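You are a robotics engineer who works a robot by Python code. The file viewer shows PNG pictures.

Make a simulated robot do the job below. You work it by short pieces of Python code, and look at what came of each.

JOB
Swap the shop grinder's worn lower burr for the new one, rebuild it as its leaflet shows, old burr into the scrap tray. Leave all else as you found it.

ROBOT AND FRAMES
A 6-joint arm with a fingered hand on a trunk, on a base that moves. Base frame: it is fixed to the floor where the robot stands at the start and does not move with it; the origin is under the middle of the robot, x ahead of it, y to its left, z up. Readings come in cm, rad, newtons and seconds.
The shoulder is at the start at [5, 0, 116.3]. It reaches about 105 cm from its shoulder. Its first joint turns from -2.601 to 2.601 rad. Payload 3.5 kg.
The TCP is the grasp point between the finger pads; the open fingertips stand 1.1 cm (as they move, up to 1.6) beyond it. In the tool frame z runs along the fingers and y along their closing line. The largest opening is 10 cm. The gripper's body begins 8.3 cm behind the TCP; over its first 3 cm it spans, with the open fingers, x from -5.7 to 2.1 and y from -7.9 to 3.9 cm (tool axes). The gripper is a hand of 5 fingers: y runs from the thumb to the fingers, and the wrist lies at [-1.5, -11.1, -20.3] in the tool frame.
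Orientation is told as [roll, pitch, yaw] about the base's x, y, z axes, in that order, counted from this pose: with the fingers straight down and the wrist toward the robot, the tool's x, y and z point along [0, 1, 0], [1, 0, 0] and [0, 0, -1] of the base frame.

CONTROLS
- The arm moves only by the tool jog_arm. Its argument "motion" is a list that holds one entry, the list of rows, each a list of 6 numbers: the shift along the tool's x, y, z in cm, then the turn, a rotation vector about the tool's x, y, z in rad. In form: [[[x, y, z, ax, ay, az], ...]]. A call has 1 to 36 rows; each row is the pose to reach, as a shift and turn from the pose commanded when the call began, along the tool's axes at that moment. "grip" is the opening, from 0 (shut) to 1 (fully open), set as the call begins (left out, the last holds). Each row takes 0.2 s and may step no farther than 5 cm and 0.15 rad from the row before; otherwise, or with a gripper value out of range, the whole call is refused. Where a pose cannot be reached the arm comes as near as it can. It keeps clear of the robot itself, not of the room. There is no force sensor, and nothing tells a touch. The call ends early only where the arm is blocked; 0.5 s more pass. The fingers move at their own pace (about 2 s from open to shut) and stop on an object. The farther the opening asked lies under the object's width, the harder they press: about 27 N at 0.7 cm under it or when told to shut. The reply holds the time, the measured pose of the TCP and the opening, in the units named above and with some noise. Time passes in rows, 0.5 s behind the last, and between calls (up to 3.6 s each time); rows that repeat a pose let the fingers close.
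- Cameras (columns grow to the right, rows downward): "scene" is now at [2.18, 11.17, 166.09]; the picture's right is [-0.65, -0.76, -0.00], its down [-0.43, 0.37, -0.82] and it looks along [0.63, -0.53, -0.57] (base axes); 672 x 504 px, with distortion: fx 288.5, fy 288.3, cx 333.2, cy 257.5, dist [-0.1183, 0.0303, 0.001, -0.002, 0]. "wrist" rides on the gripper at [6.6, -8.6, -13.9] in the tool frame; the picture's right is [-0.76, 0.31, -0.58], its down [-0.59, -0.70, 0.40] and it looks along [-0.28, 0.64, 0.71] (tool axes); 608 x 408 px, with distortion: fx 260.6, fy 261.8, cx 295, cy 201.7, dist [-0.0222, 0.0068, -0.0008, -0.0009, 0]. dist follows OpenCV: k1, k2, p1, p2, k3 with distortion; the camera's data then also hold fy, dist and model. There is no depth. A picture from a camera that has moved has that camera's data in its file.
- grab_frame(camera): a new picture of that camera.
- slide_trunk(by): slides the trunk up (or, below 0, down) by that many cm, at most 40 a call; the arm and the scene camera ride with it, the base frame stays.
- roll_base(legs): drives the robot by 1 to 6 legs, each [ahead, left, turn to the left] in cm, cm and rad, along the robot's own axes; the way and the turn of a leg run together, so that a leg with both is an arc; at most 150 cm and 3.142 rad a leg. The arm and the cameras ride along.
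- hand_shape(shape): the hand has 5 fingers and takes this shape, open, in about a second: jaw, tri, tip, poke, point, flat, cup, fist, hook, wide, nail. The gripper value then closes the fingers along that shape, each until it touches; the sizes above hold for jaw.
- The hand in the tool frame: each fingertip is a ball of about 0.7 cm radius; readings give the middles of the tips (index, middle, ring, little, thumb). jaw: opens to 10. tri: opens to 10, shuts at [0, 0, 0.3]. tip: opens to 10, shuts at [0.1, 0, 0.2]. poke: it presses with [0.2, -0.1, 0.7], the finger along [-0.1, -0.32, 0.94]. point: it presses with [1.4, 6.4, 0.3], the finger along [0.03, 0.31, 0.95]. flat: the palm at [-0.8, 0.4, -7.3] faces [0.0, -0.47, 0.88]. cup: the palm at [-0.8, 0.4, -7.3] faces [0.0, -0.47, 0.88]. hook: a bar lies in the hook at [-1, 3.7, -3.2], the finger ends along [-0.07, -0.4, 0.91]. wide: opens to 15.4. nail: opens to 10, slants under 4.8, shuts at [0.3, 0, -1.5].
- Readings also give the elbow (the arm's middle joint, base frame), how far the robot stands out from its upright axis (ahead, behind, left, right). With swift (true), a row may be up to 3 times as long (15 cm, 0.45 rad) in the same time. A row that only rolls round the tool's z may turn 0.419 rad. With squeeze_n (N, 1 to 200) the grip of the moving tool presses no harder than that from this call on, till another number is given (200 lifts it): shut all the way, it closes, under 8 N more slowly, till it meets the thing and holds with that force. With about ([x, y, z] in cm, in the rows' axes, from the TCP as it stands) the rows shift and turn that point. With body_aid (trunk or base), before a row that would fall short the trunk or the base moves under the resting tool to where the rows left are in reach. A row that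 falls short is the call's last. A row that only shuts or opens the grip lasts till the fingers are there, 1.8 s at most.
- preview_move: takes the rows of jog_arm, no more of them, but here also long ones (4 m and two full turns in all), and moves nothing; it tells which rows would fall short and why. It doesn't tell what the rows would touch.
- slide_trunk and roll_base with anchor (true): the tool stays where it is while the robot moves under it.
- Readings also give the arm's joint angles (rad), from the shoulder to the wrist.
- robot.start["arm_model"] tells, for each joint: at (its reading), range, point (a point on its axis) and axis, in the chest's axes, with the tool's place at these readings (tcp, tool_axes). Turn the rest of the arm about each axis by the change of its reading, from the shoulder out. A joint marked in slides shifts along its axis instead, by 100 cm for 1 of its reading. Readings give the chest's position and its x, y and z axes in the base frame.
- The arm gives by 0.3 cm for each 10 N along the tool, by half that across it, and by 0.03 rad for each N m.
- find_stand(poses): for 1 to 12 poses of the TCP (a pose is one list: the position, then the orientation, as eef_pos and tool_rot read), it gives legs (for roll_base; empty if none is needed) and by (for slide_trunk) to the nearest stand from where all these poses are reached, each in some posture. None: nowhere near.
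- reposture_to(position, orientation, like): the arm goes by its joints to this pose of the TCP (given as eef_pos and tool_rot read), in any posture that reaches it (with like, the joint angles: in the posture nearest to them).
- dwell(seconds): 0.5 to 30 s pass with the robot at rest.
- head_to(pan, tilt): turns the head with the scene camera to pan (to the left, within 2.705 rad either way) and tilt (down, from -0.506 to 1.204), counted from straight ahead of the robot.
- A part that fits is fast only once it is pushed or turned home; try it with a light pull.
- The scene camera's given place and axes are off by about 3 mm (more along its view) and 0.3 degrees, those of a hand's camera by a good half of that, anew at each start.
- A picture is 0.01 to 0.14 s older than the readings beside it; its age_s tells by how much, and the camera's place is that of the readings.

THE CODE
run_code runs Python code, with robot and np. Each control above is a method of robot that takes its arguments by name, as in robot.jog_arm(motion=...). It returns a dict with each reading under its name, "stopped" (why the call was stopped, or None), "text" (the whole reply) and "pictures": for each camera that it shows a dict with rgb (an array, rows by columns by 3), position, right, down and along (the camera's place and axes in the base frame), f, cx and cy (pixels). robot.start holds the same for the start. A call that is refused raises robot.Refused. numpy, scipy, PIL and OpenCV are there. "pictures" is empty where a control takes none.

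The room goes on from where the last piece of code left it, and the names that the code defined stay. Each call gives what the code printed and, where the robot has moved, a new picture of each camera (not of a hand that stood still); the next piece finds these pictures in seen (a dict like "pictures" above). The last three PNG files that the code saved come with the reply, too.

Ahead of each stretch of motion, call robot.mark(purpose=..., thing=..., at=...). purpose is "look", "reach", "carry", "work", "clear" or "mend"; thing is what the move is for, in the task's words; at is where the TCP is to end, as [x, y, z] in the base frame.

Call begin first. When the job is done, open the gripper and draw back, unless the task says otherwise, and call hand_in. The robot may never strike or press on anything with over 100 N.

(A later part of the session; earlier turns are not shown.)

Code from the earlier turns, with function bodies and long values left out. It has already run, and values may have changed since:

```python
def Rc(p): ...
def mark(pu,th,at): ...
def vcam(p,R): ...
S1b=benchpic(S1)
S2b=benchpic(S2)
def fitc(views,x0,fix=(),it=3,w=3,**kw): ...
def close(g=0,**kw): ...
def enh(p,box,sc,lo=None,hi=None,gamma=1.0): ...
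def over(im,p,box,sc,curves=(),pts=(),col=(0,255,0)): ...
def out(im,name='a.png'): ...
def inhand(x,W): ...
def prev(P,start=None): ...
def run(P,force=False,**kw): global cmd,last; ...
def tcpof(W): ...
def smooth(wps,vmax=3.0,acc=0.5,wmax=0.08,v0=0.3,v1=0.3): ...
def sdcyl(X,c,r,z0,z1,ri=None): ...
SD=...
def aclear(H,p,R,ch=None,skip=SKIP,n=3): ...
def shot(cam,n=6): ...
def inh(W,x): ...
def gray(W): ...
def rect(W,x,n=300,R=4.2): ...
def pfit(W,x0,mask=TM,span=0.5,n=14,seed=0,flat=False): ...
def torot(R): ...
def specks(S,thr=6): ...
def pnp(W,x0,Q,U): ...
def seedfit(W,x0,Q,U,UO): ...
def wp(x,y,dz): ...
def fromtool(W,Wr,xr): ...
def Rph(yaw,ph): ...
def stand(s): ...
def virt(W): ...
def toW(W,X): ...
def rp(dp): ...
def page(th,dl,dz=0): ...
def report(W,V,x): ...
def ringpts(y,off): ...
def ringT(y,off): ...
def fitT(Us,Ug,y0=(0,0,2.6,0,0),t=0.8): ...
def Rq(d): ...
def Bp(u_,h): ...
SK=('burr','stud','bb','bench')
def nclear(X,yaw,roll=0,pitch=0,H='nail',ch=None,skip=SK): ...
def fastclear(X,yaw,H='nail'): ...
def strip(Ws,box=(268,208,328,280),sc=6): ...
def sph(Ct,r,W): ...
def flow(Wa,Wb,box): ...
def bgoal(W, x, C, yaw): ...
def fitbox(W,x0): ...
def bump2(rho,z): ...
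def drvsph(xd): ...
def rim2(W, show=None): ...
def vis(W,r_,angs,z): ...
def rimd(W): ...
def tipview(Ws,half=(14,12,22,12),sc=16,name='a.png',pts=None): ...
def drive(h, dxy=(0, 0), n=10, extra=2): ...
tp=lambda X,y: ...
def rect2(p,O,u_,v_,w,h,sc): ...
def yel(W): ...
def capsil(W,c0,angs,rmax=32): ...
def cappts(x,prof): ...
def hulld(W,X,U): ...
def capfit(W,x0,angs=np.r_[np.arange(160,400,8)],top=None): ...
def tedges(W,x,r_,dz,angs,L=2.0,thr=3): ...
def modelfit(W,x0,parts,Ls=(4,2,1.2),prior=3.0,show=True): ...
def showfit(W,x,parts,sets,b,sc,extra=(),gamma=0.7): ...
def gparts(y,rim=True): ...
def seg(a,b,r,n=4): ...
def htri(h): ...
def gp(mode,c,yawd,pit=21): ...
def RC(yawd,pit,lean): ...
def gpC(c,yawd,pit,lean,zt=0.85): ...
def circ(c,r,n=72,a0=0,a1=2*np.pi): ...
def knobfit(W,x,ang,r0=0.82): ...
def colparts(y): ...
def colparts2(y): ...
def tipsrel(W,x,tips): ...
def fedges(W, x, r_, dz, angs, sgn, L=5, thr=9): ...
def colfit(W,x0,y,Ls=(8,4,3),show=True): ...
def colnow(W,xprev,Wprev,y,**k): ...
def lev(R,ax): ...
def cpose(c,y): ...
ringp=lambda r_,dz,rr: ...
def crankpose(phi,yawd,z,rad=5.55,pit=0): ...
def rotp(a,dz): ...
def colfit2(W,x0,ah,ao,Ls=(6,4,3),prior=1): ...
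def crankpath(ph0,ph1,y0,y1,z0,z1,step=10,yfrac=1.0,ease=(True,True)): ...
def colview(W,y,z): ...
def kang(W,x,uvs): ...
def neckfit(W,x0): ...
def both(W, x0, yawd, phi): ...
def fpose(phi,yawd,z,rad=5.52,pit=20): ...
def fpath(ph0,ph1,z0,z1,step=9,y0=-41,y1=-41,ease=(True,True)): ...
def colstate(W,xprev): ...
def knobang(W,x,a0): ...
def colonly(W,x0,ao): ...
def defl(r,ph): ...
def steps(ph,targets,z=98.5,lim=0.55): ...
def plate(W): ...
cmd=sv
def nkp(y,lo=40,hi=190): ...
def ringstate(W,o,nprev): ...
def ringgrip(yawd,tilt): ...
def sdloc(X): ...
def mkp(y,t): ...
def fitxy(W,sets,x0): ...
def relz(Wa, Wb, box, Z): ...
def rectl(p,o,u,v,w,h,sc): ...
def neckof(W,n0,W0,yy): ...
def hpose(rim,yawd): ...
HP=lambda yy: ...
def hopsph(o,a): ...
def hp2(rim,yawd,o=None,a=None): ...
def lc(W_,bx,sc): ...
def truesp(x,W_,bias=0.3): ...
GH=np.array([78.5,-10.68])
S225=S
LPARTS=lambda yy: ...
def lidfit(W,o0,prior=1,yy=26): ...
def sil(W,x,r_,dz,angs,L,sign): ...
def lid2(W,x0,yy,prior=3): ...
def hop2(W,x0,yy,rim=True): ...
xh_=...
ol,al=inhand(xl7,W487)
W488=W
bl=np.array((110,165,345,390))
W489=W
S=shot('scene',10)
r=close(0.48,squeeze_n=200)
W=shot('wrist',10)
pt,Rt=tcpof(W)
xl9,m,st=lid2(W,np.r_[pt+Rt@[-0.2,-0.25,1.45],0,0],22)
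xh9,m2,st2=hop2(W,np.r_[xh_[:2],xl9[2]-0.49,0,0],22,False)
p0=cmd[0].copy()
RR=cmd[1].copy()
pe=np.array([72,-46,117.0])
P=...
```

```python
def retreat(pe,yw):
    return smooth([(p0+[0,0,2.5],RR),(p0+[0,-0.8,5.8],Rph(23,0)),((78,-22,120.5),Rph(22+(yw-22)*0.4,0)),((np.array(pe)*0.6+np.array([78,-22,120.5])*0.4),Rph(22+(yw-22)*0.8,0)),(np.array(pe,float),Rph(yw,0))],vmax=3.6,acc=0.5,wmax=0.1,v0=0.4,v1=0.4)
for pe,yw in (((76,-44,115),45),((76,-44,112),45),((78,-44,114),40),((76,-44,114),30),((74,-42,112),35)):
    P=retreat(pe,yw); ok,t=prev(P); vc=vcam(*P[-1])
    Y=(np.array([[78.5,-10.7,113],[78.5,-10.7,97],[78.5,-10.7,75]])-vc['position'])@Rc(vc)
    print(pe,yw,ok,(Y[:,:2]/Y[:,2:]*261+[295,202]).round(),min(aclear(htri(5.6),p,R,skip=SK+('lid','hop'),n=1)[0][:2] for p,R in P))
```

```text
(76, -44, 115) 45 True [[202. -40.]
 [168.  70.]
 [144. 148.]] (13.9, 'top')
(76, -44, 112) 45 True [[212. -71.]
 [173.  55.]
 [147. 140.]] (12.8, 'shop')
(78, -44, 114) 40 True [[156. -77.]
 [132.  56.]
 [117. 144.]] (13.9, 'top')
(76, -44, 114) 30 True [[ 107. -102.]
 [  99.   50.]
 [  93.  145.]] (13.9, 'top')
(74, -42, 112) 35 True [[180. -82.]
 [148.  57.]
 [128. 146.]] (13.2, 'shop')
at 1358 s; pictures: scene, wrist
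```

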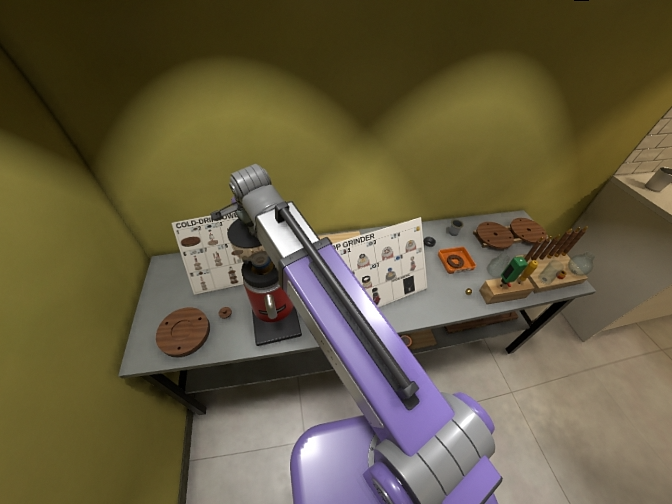

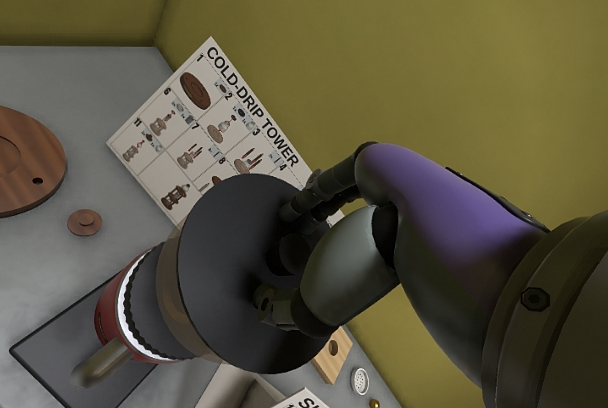

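```python
def retreat(pe,yw,pit):
    return smooth([(p0+[0,0,2.5],RR),(p0+[0,-0.8,5.8],Rph(23,0)),((78.3,-21,120.5),Rph(22+(yw-22)*0.4,pit*0.3)),((np.array(pe)*0.6+np.array([78.3,-21,120.5])*0.4),Rph(22+(yw-22)*0.8,pit*0.75)),(np.array(pe,float),Rph(yw,pit))],vmax=3.6,acc=0.5,wmax=0.1,v0=0.4,v1=0.4)
best=None
for pe,yw,pit in (((77,-38,117),48,-20),((79,-38,117),45,-20),((80,-38,118),45,-15),((79,-36,119),45,-10)):
    P=retreat(pe,yw,pit); ok,t=prev(P); vc=vcam(*P[-1])
    Y=(np.array([[78.5,-10.7,114],[78.5,-10.7,97],[78.5,-10.7,75]])-vc['position'])@Rc(vc); uv=(Y[:,:2]/Y[:,2:]*261+[295,202]).round()
    cl=min(aclear(htri(5.6),p,R,skip=SK,n=1)[0][:2] for p,R in P[3:]); print(pe,yw,pit,ok,uv.tolist(),cl)
    if ok and uv[0,1]>35 and cl[0]>3 and best is None: best=P
if best:
    mark('clear','hopper lid',best[-1][0])
    r=run(best,grip=1.0)
    W=shot('wrist',12); W491=W; S=shot('scene',14); S226=S
    out(enh(W,(0,0,608,408),2.2,gamma=0.75),'a.png'); out(enh(S,(100,170,620,400),2.9,gamma=0.85),'b.png')
    out(enh(S,(215,195,315,355),7,gamma=0.8),'c.png')
```

```text
(77, -38, 117) 48 -20 True [[185.0, 69.0], [133.0, 163.0], [90.0, 243.0]] (4.8, 'lid')
(79, -38, 117) 45 -20 True [[156.0, 54.0], [107.0, 159.0], [66.0, 244.0]] (5.1, 'lid')
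(80, -38, 118) 45 -15 True [[151.0, 44.0], [108.0, 149.0], [77.0, 229.0]] (5.1, 'lid')
(79, -36, 119) 45 -10 True [[168.0, 55.0], [129.0, 153.0], [101.0, 223.0]] (4.9, 'lid')
t 1361.5 pos [ 76.955 -38.112 116.94 ] err [-0.045 -0.112 -0.06 ] rerr [-2.  4.  1.] gap 10.0 q [0.305, 1.808, 0.0, 0.033, 0.883, -1.347, -1.117]
at 1362 s; pictures: scene, wrist, a.png, b.png, c.png
```

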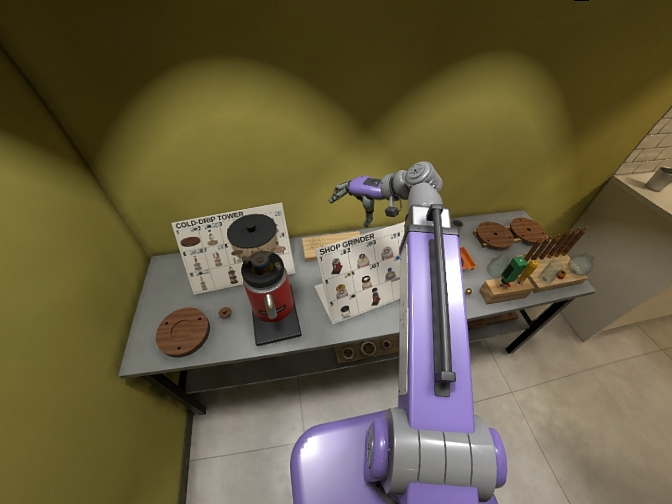

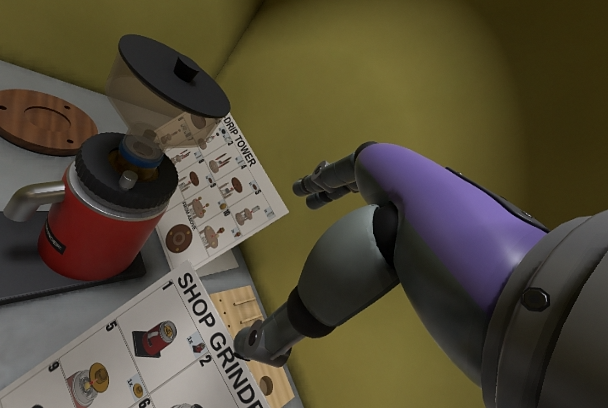

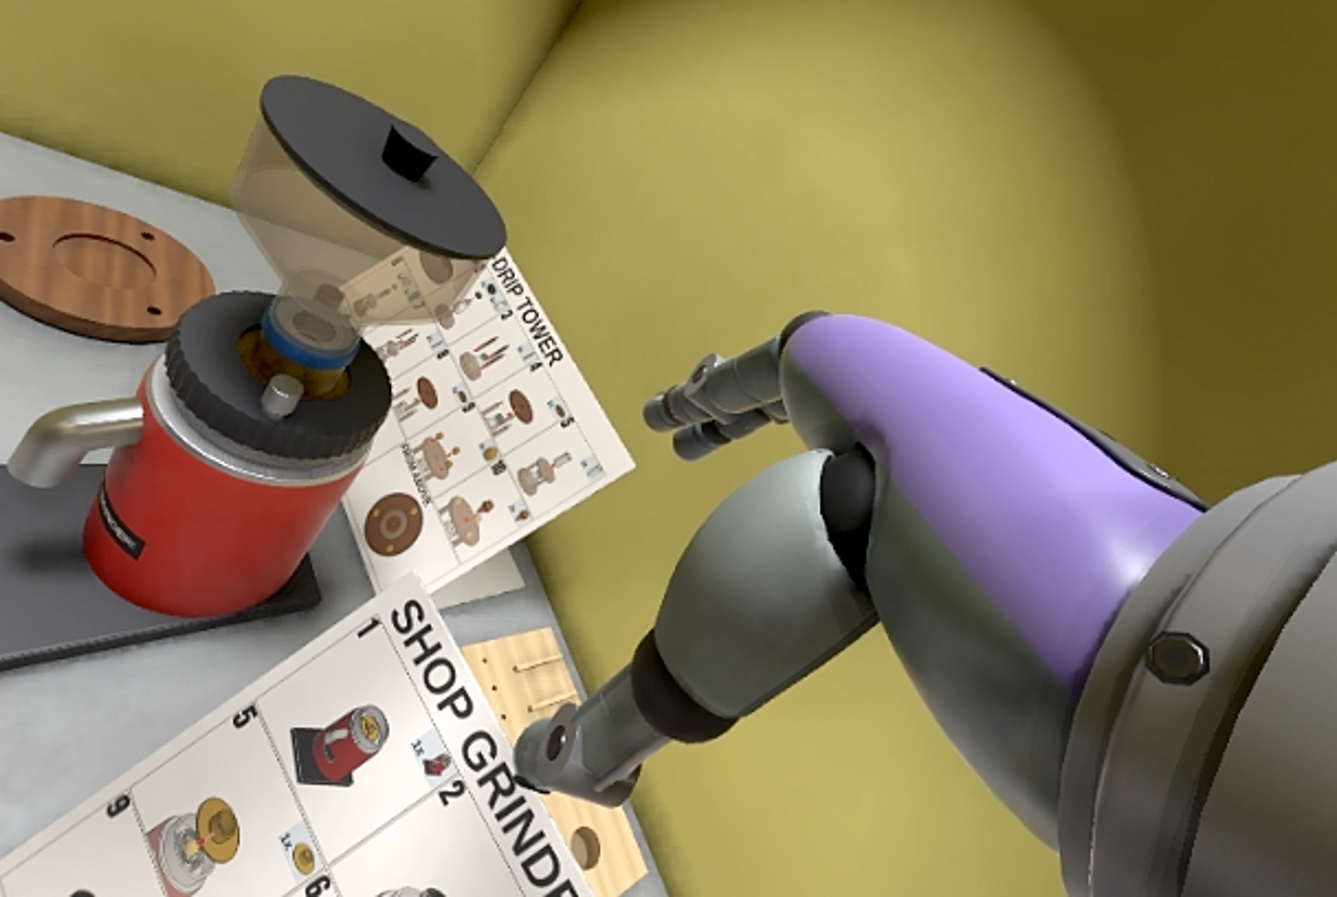

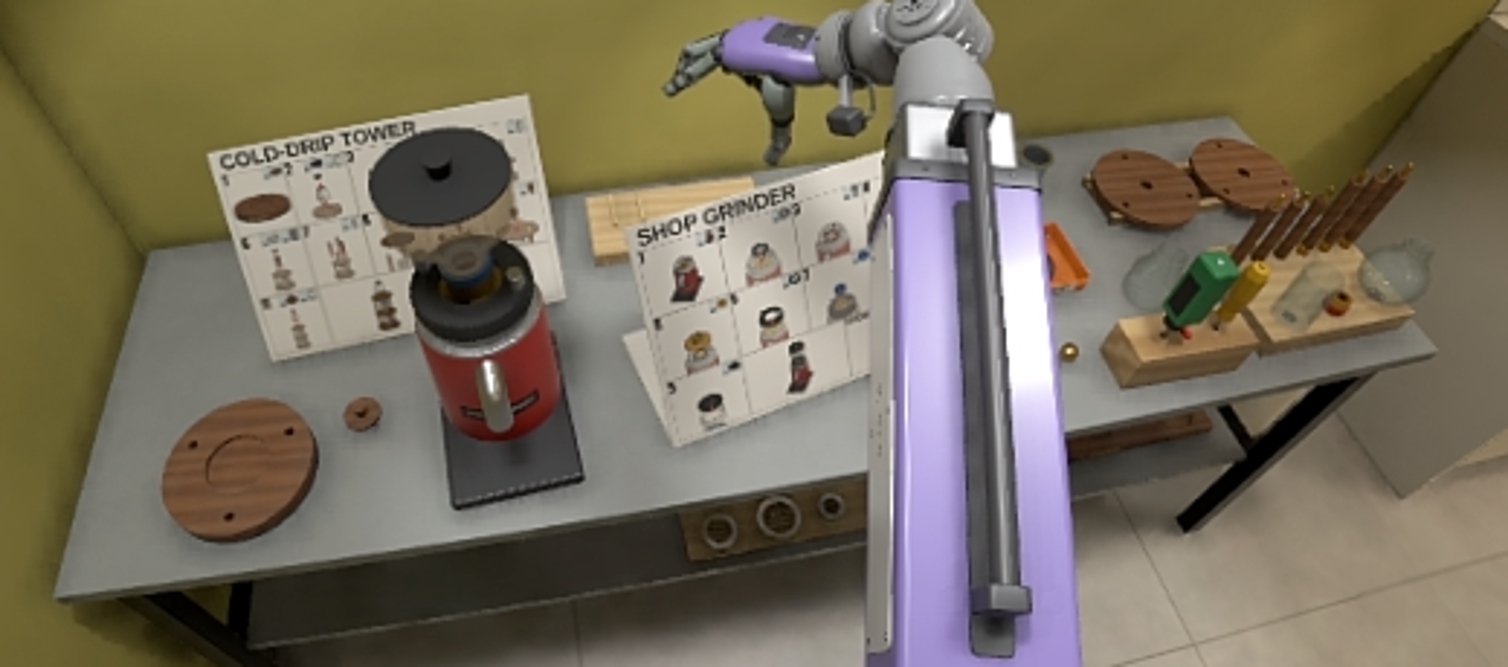

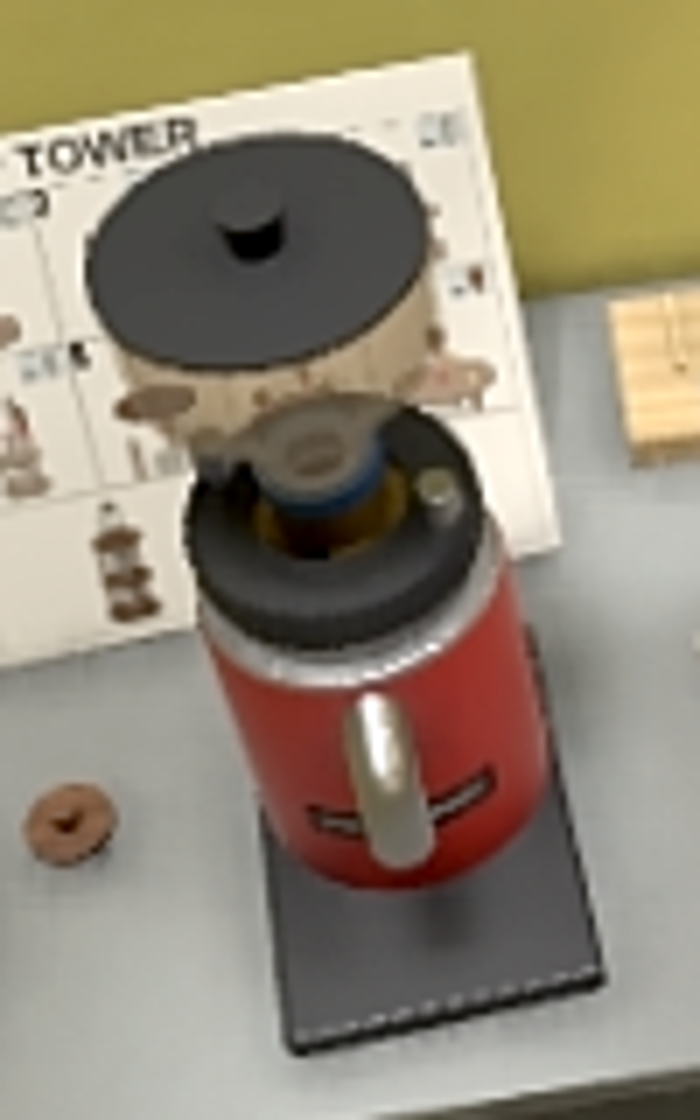

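```python
W=W491; bz=np.array((95,25,240,215))
l_=fitc([(W,)],[78.3,-10.65,112.9,6.8],fix=(3,),w=4); print('lid',l_)
out(np.hstack([enh(W,bz,5,gamma=0.6),over(enh(W,bz,5,gamma=0.6),W,bz,5,[circ([*l_[0][:2],l_[0][2]-13.0],2.9),circ([*l_[0][:2],l_[0][2]-13.9],2.9),circ(l_[0][:3],6.8),circ([*l_[0][:2],l_[0][2]-15.9],6.53)])]),'a.png')
def top(S_,z=73.0):
    return rectl(S_,np.array([120,40,z]),np.array([0,-1.0,0]),np.array([-1.0,0,0]),190,68,7.5)
out(np.vstack([top(S2b),top(S1b),top(S225)]),'b.png')
out(np.hstack([enh(S225,(410,205,600,315),6,gamma=0.85)]),'c.png')
```

```text
lid (array([ 78.215, -11.02 , 112.92 ,   6.8  ]), 0.63, [56])
at 1362 s; pictures: a.png, b.png, c.png
```

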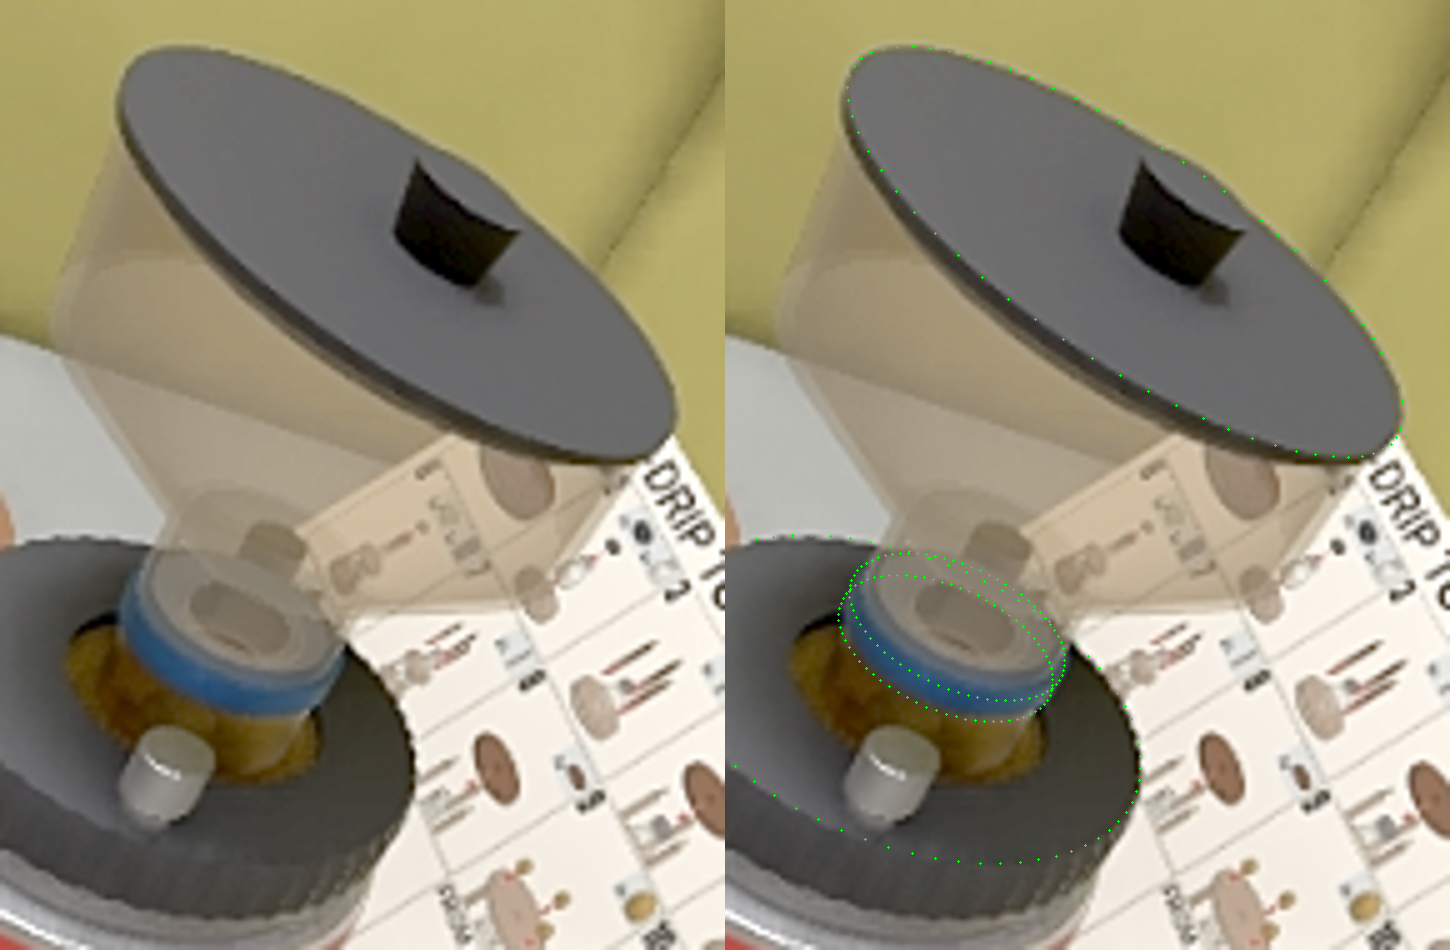

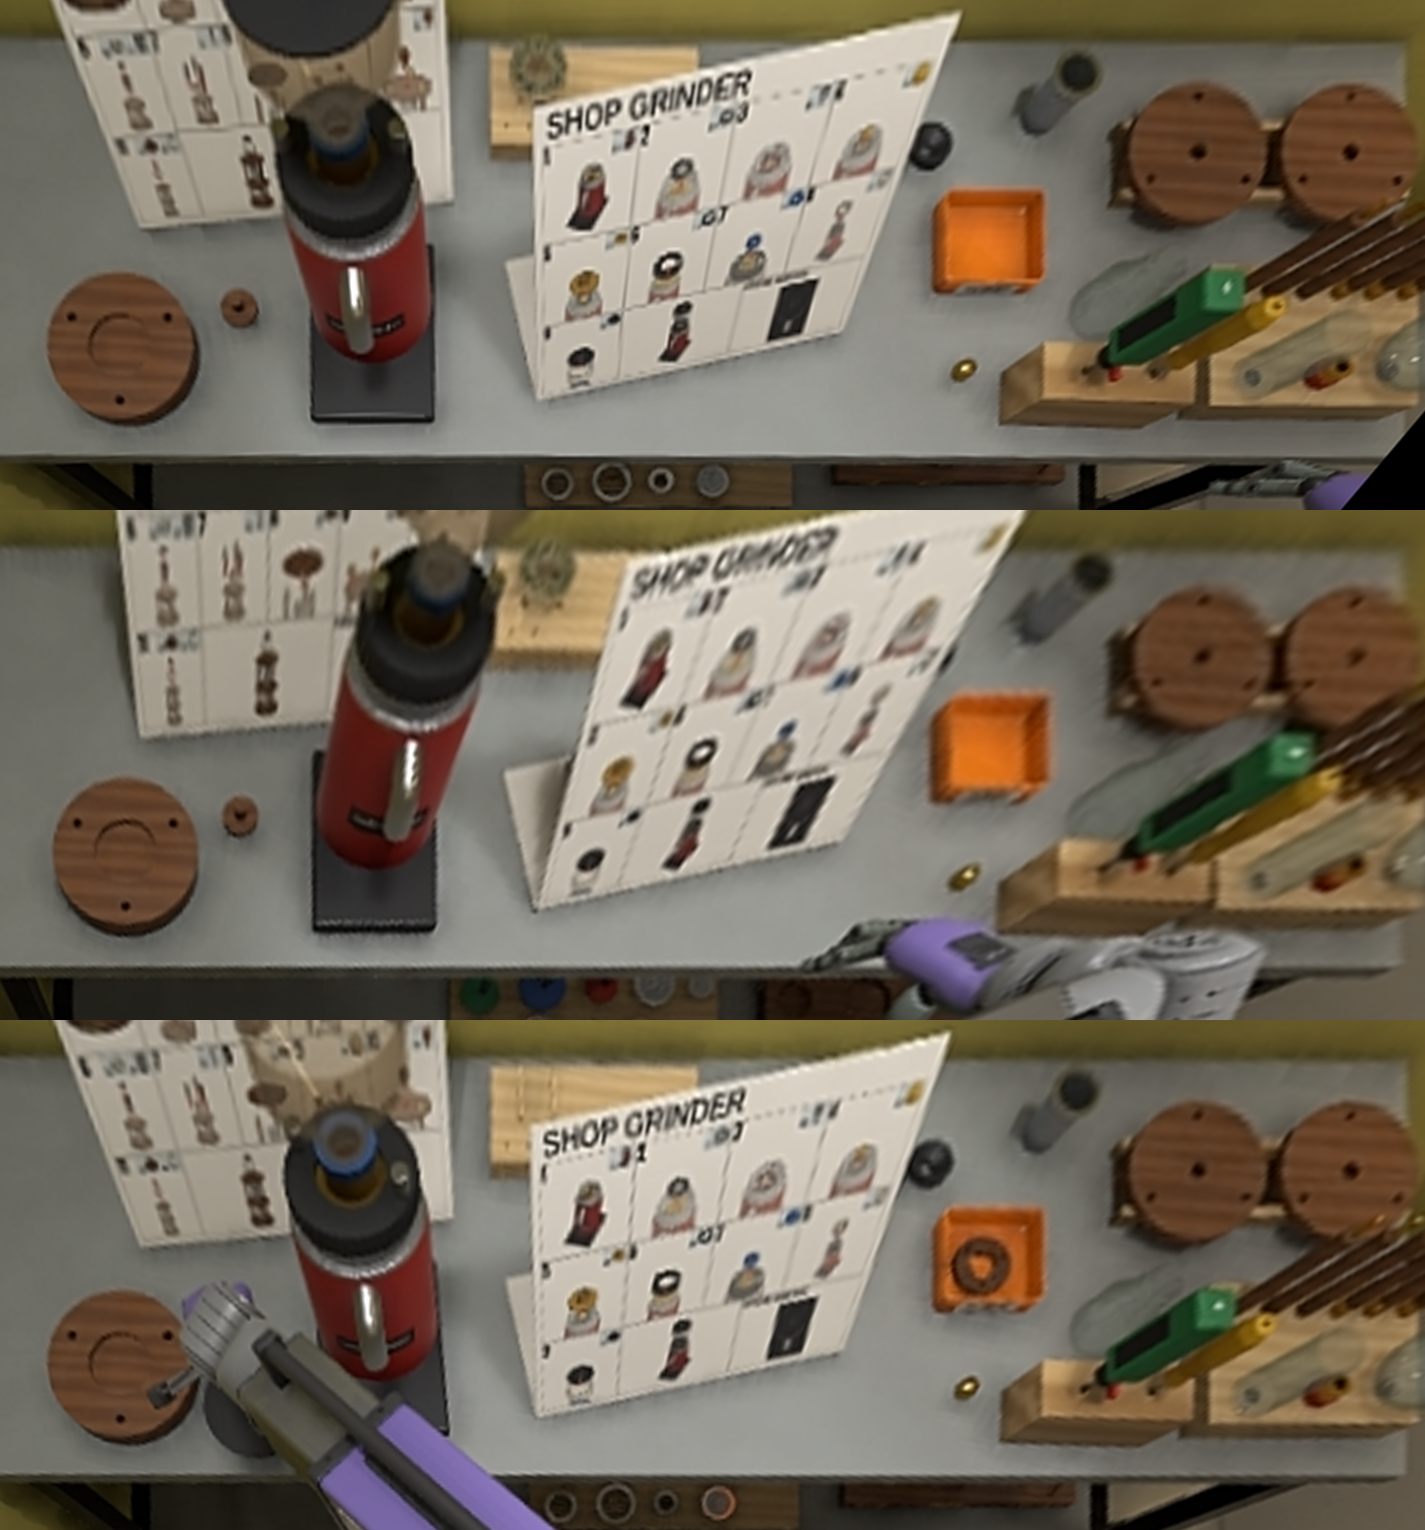

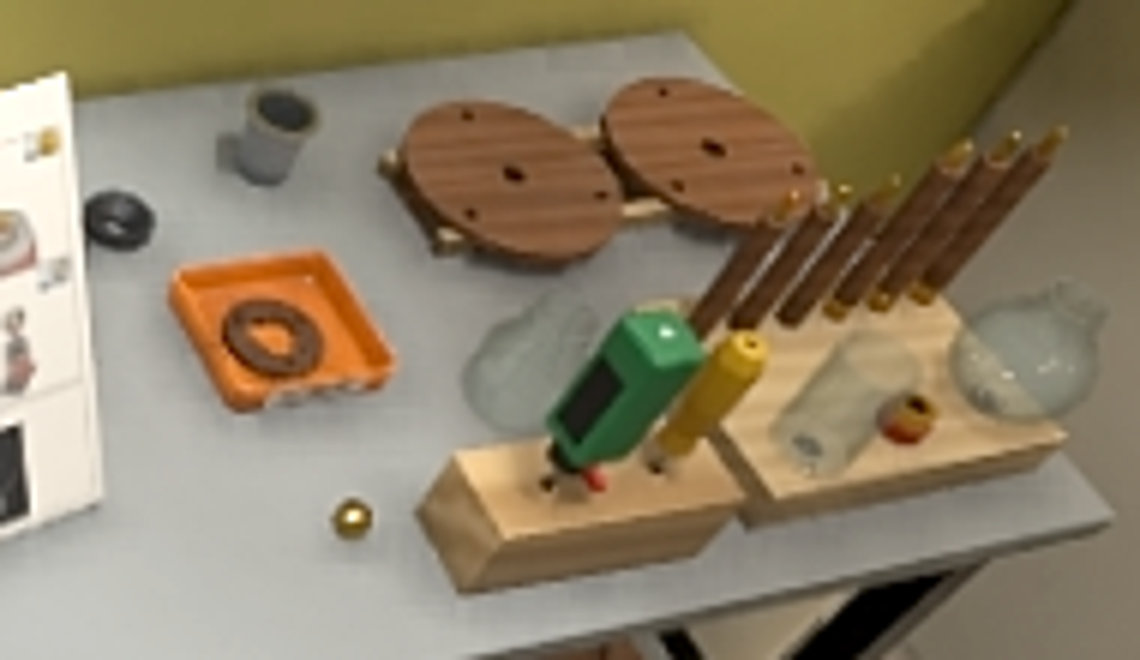

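Request:
hand_in()

```text
Handed in.
```

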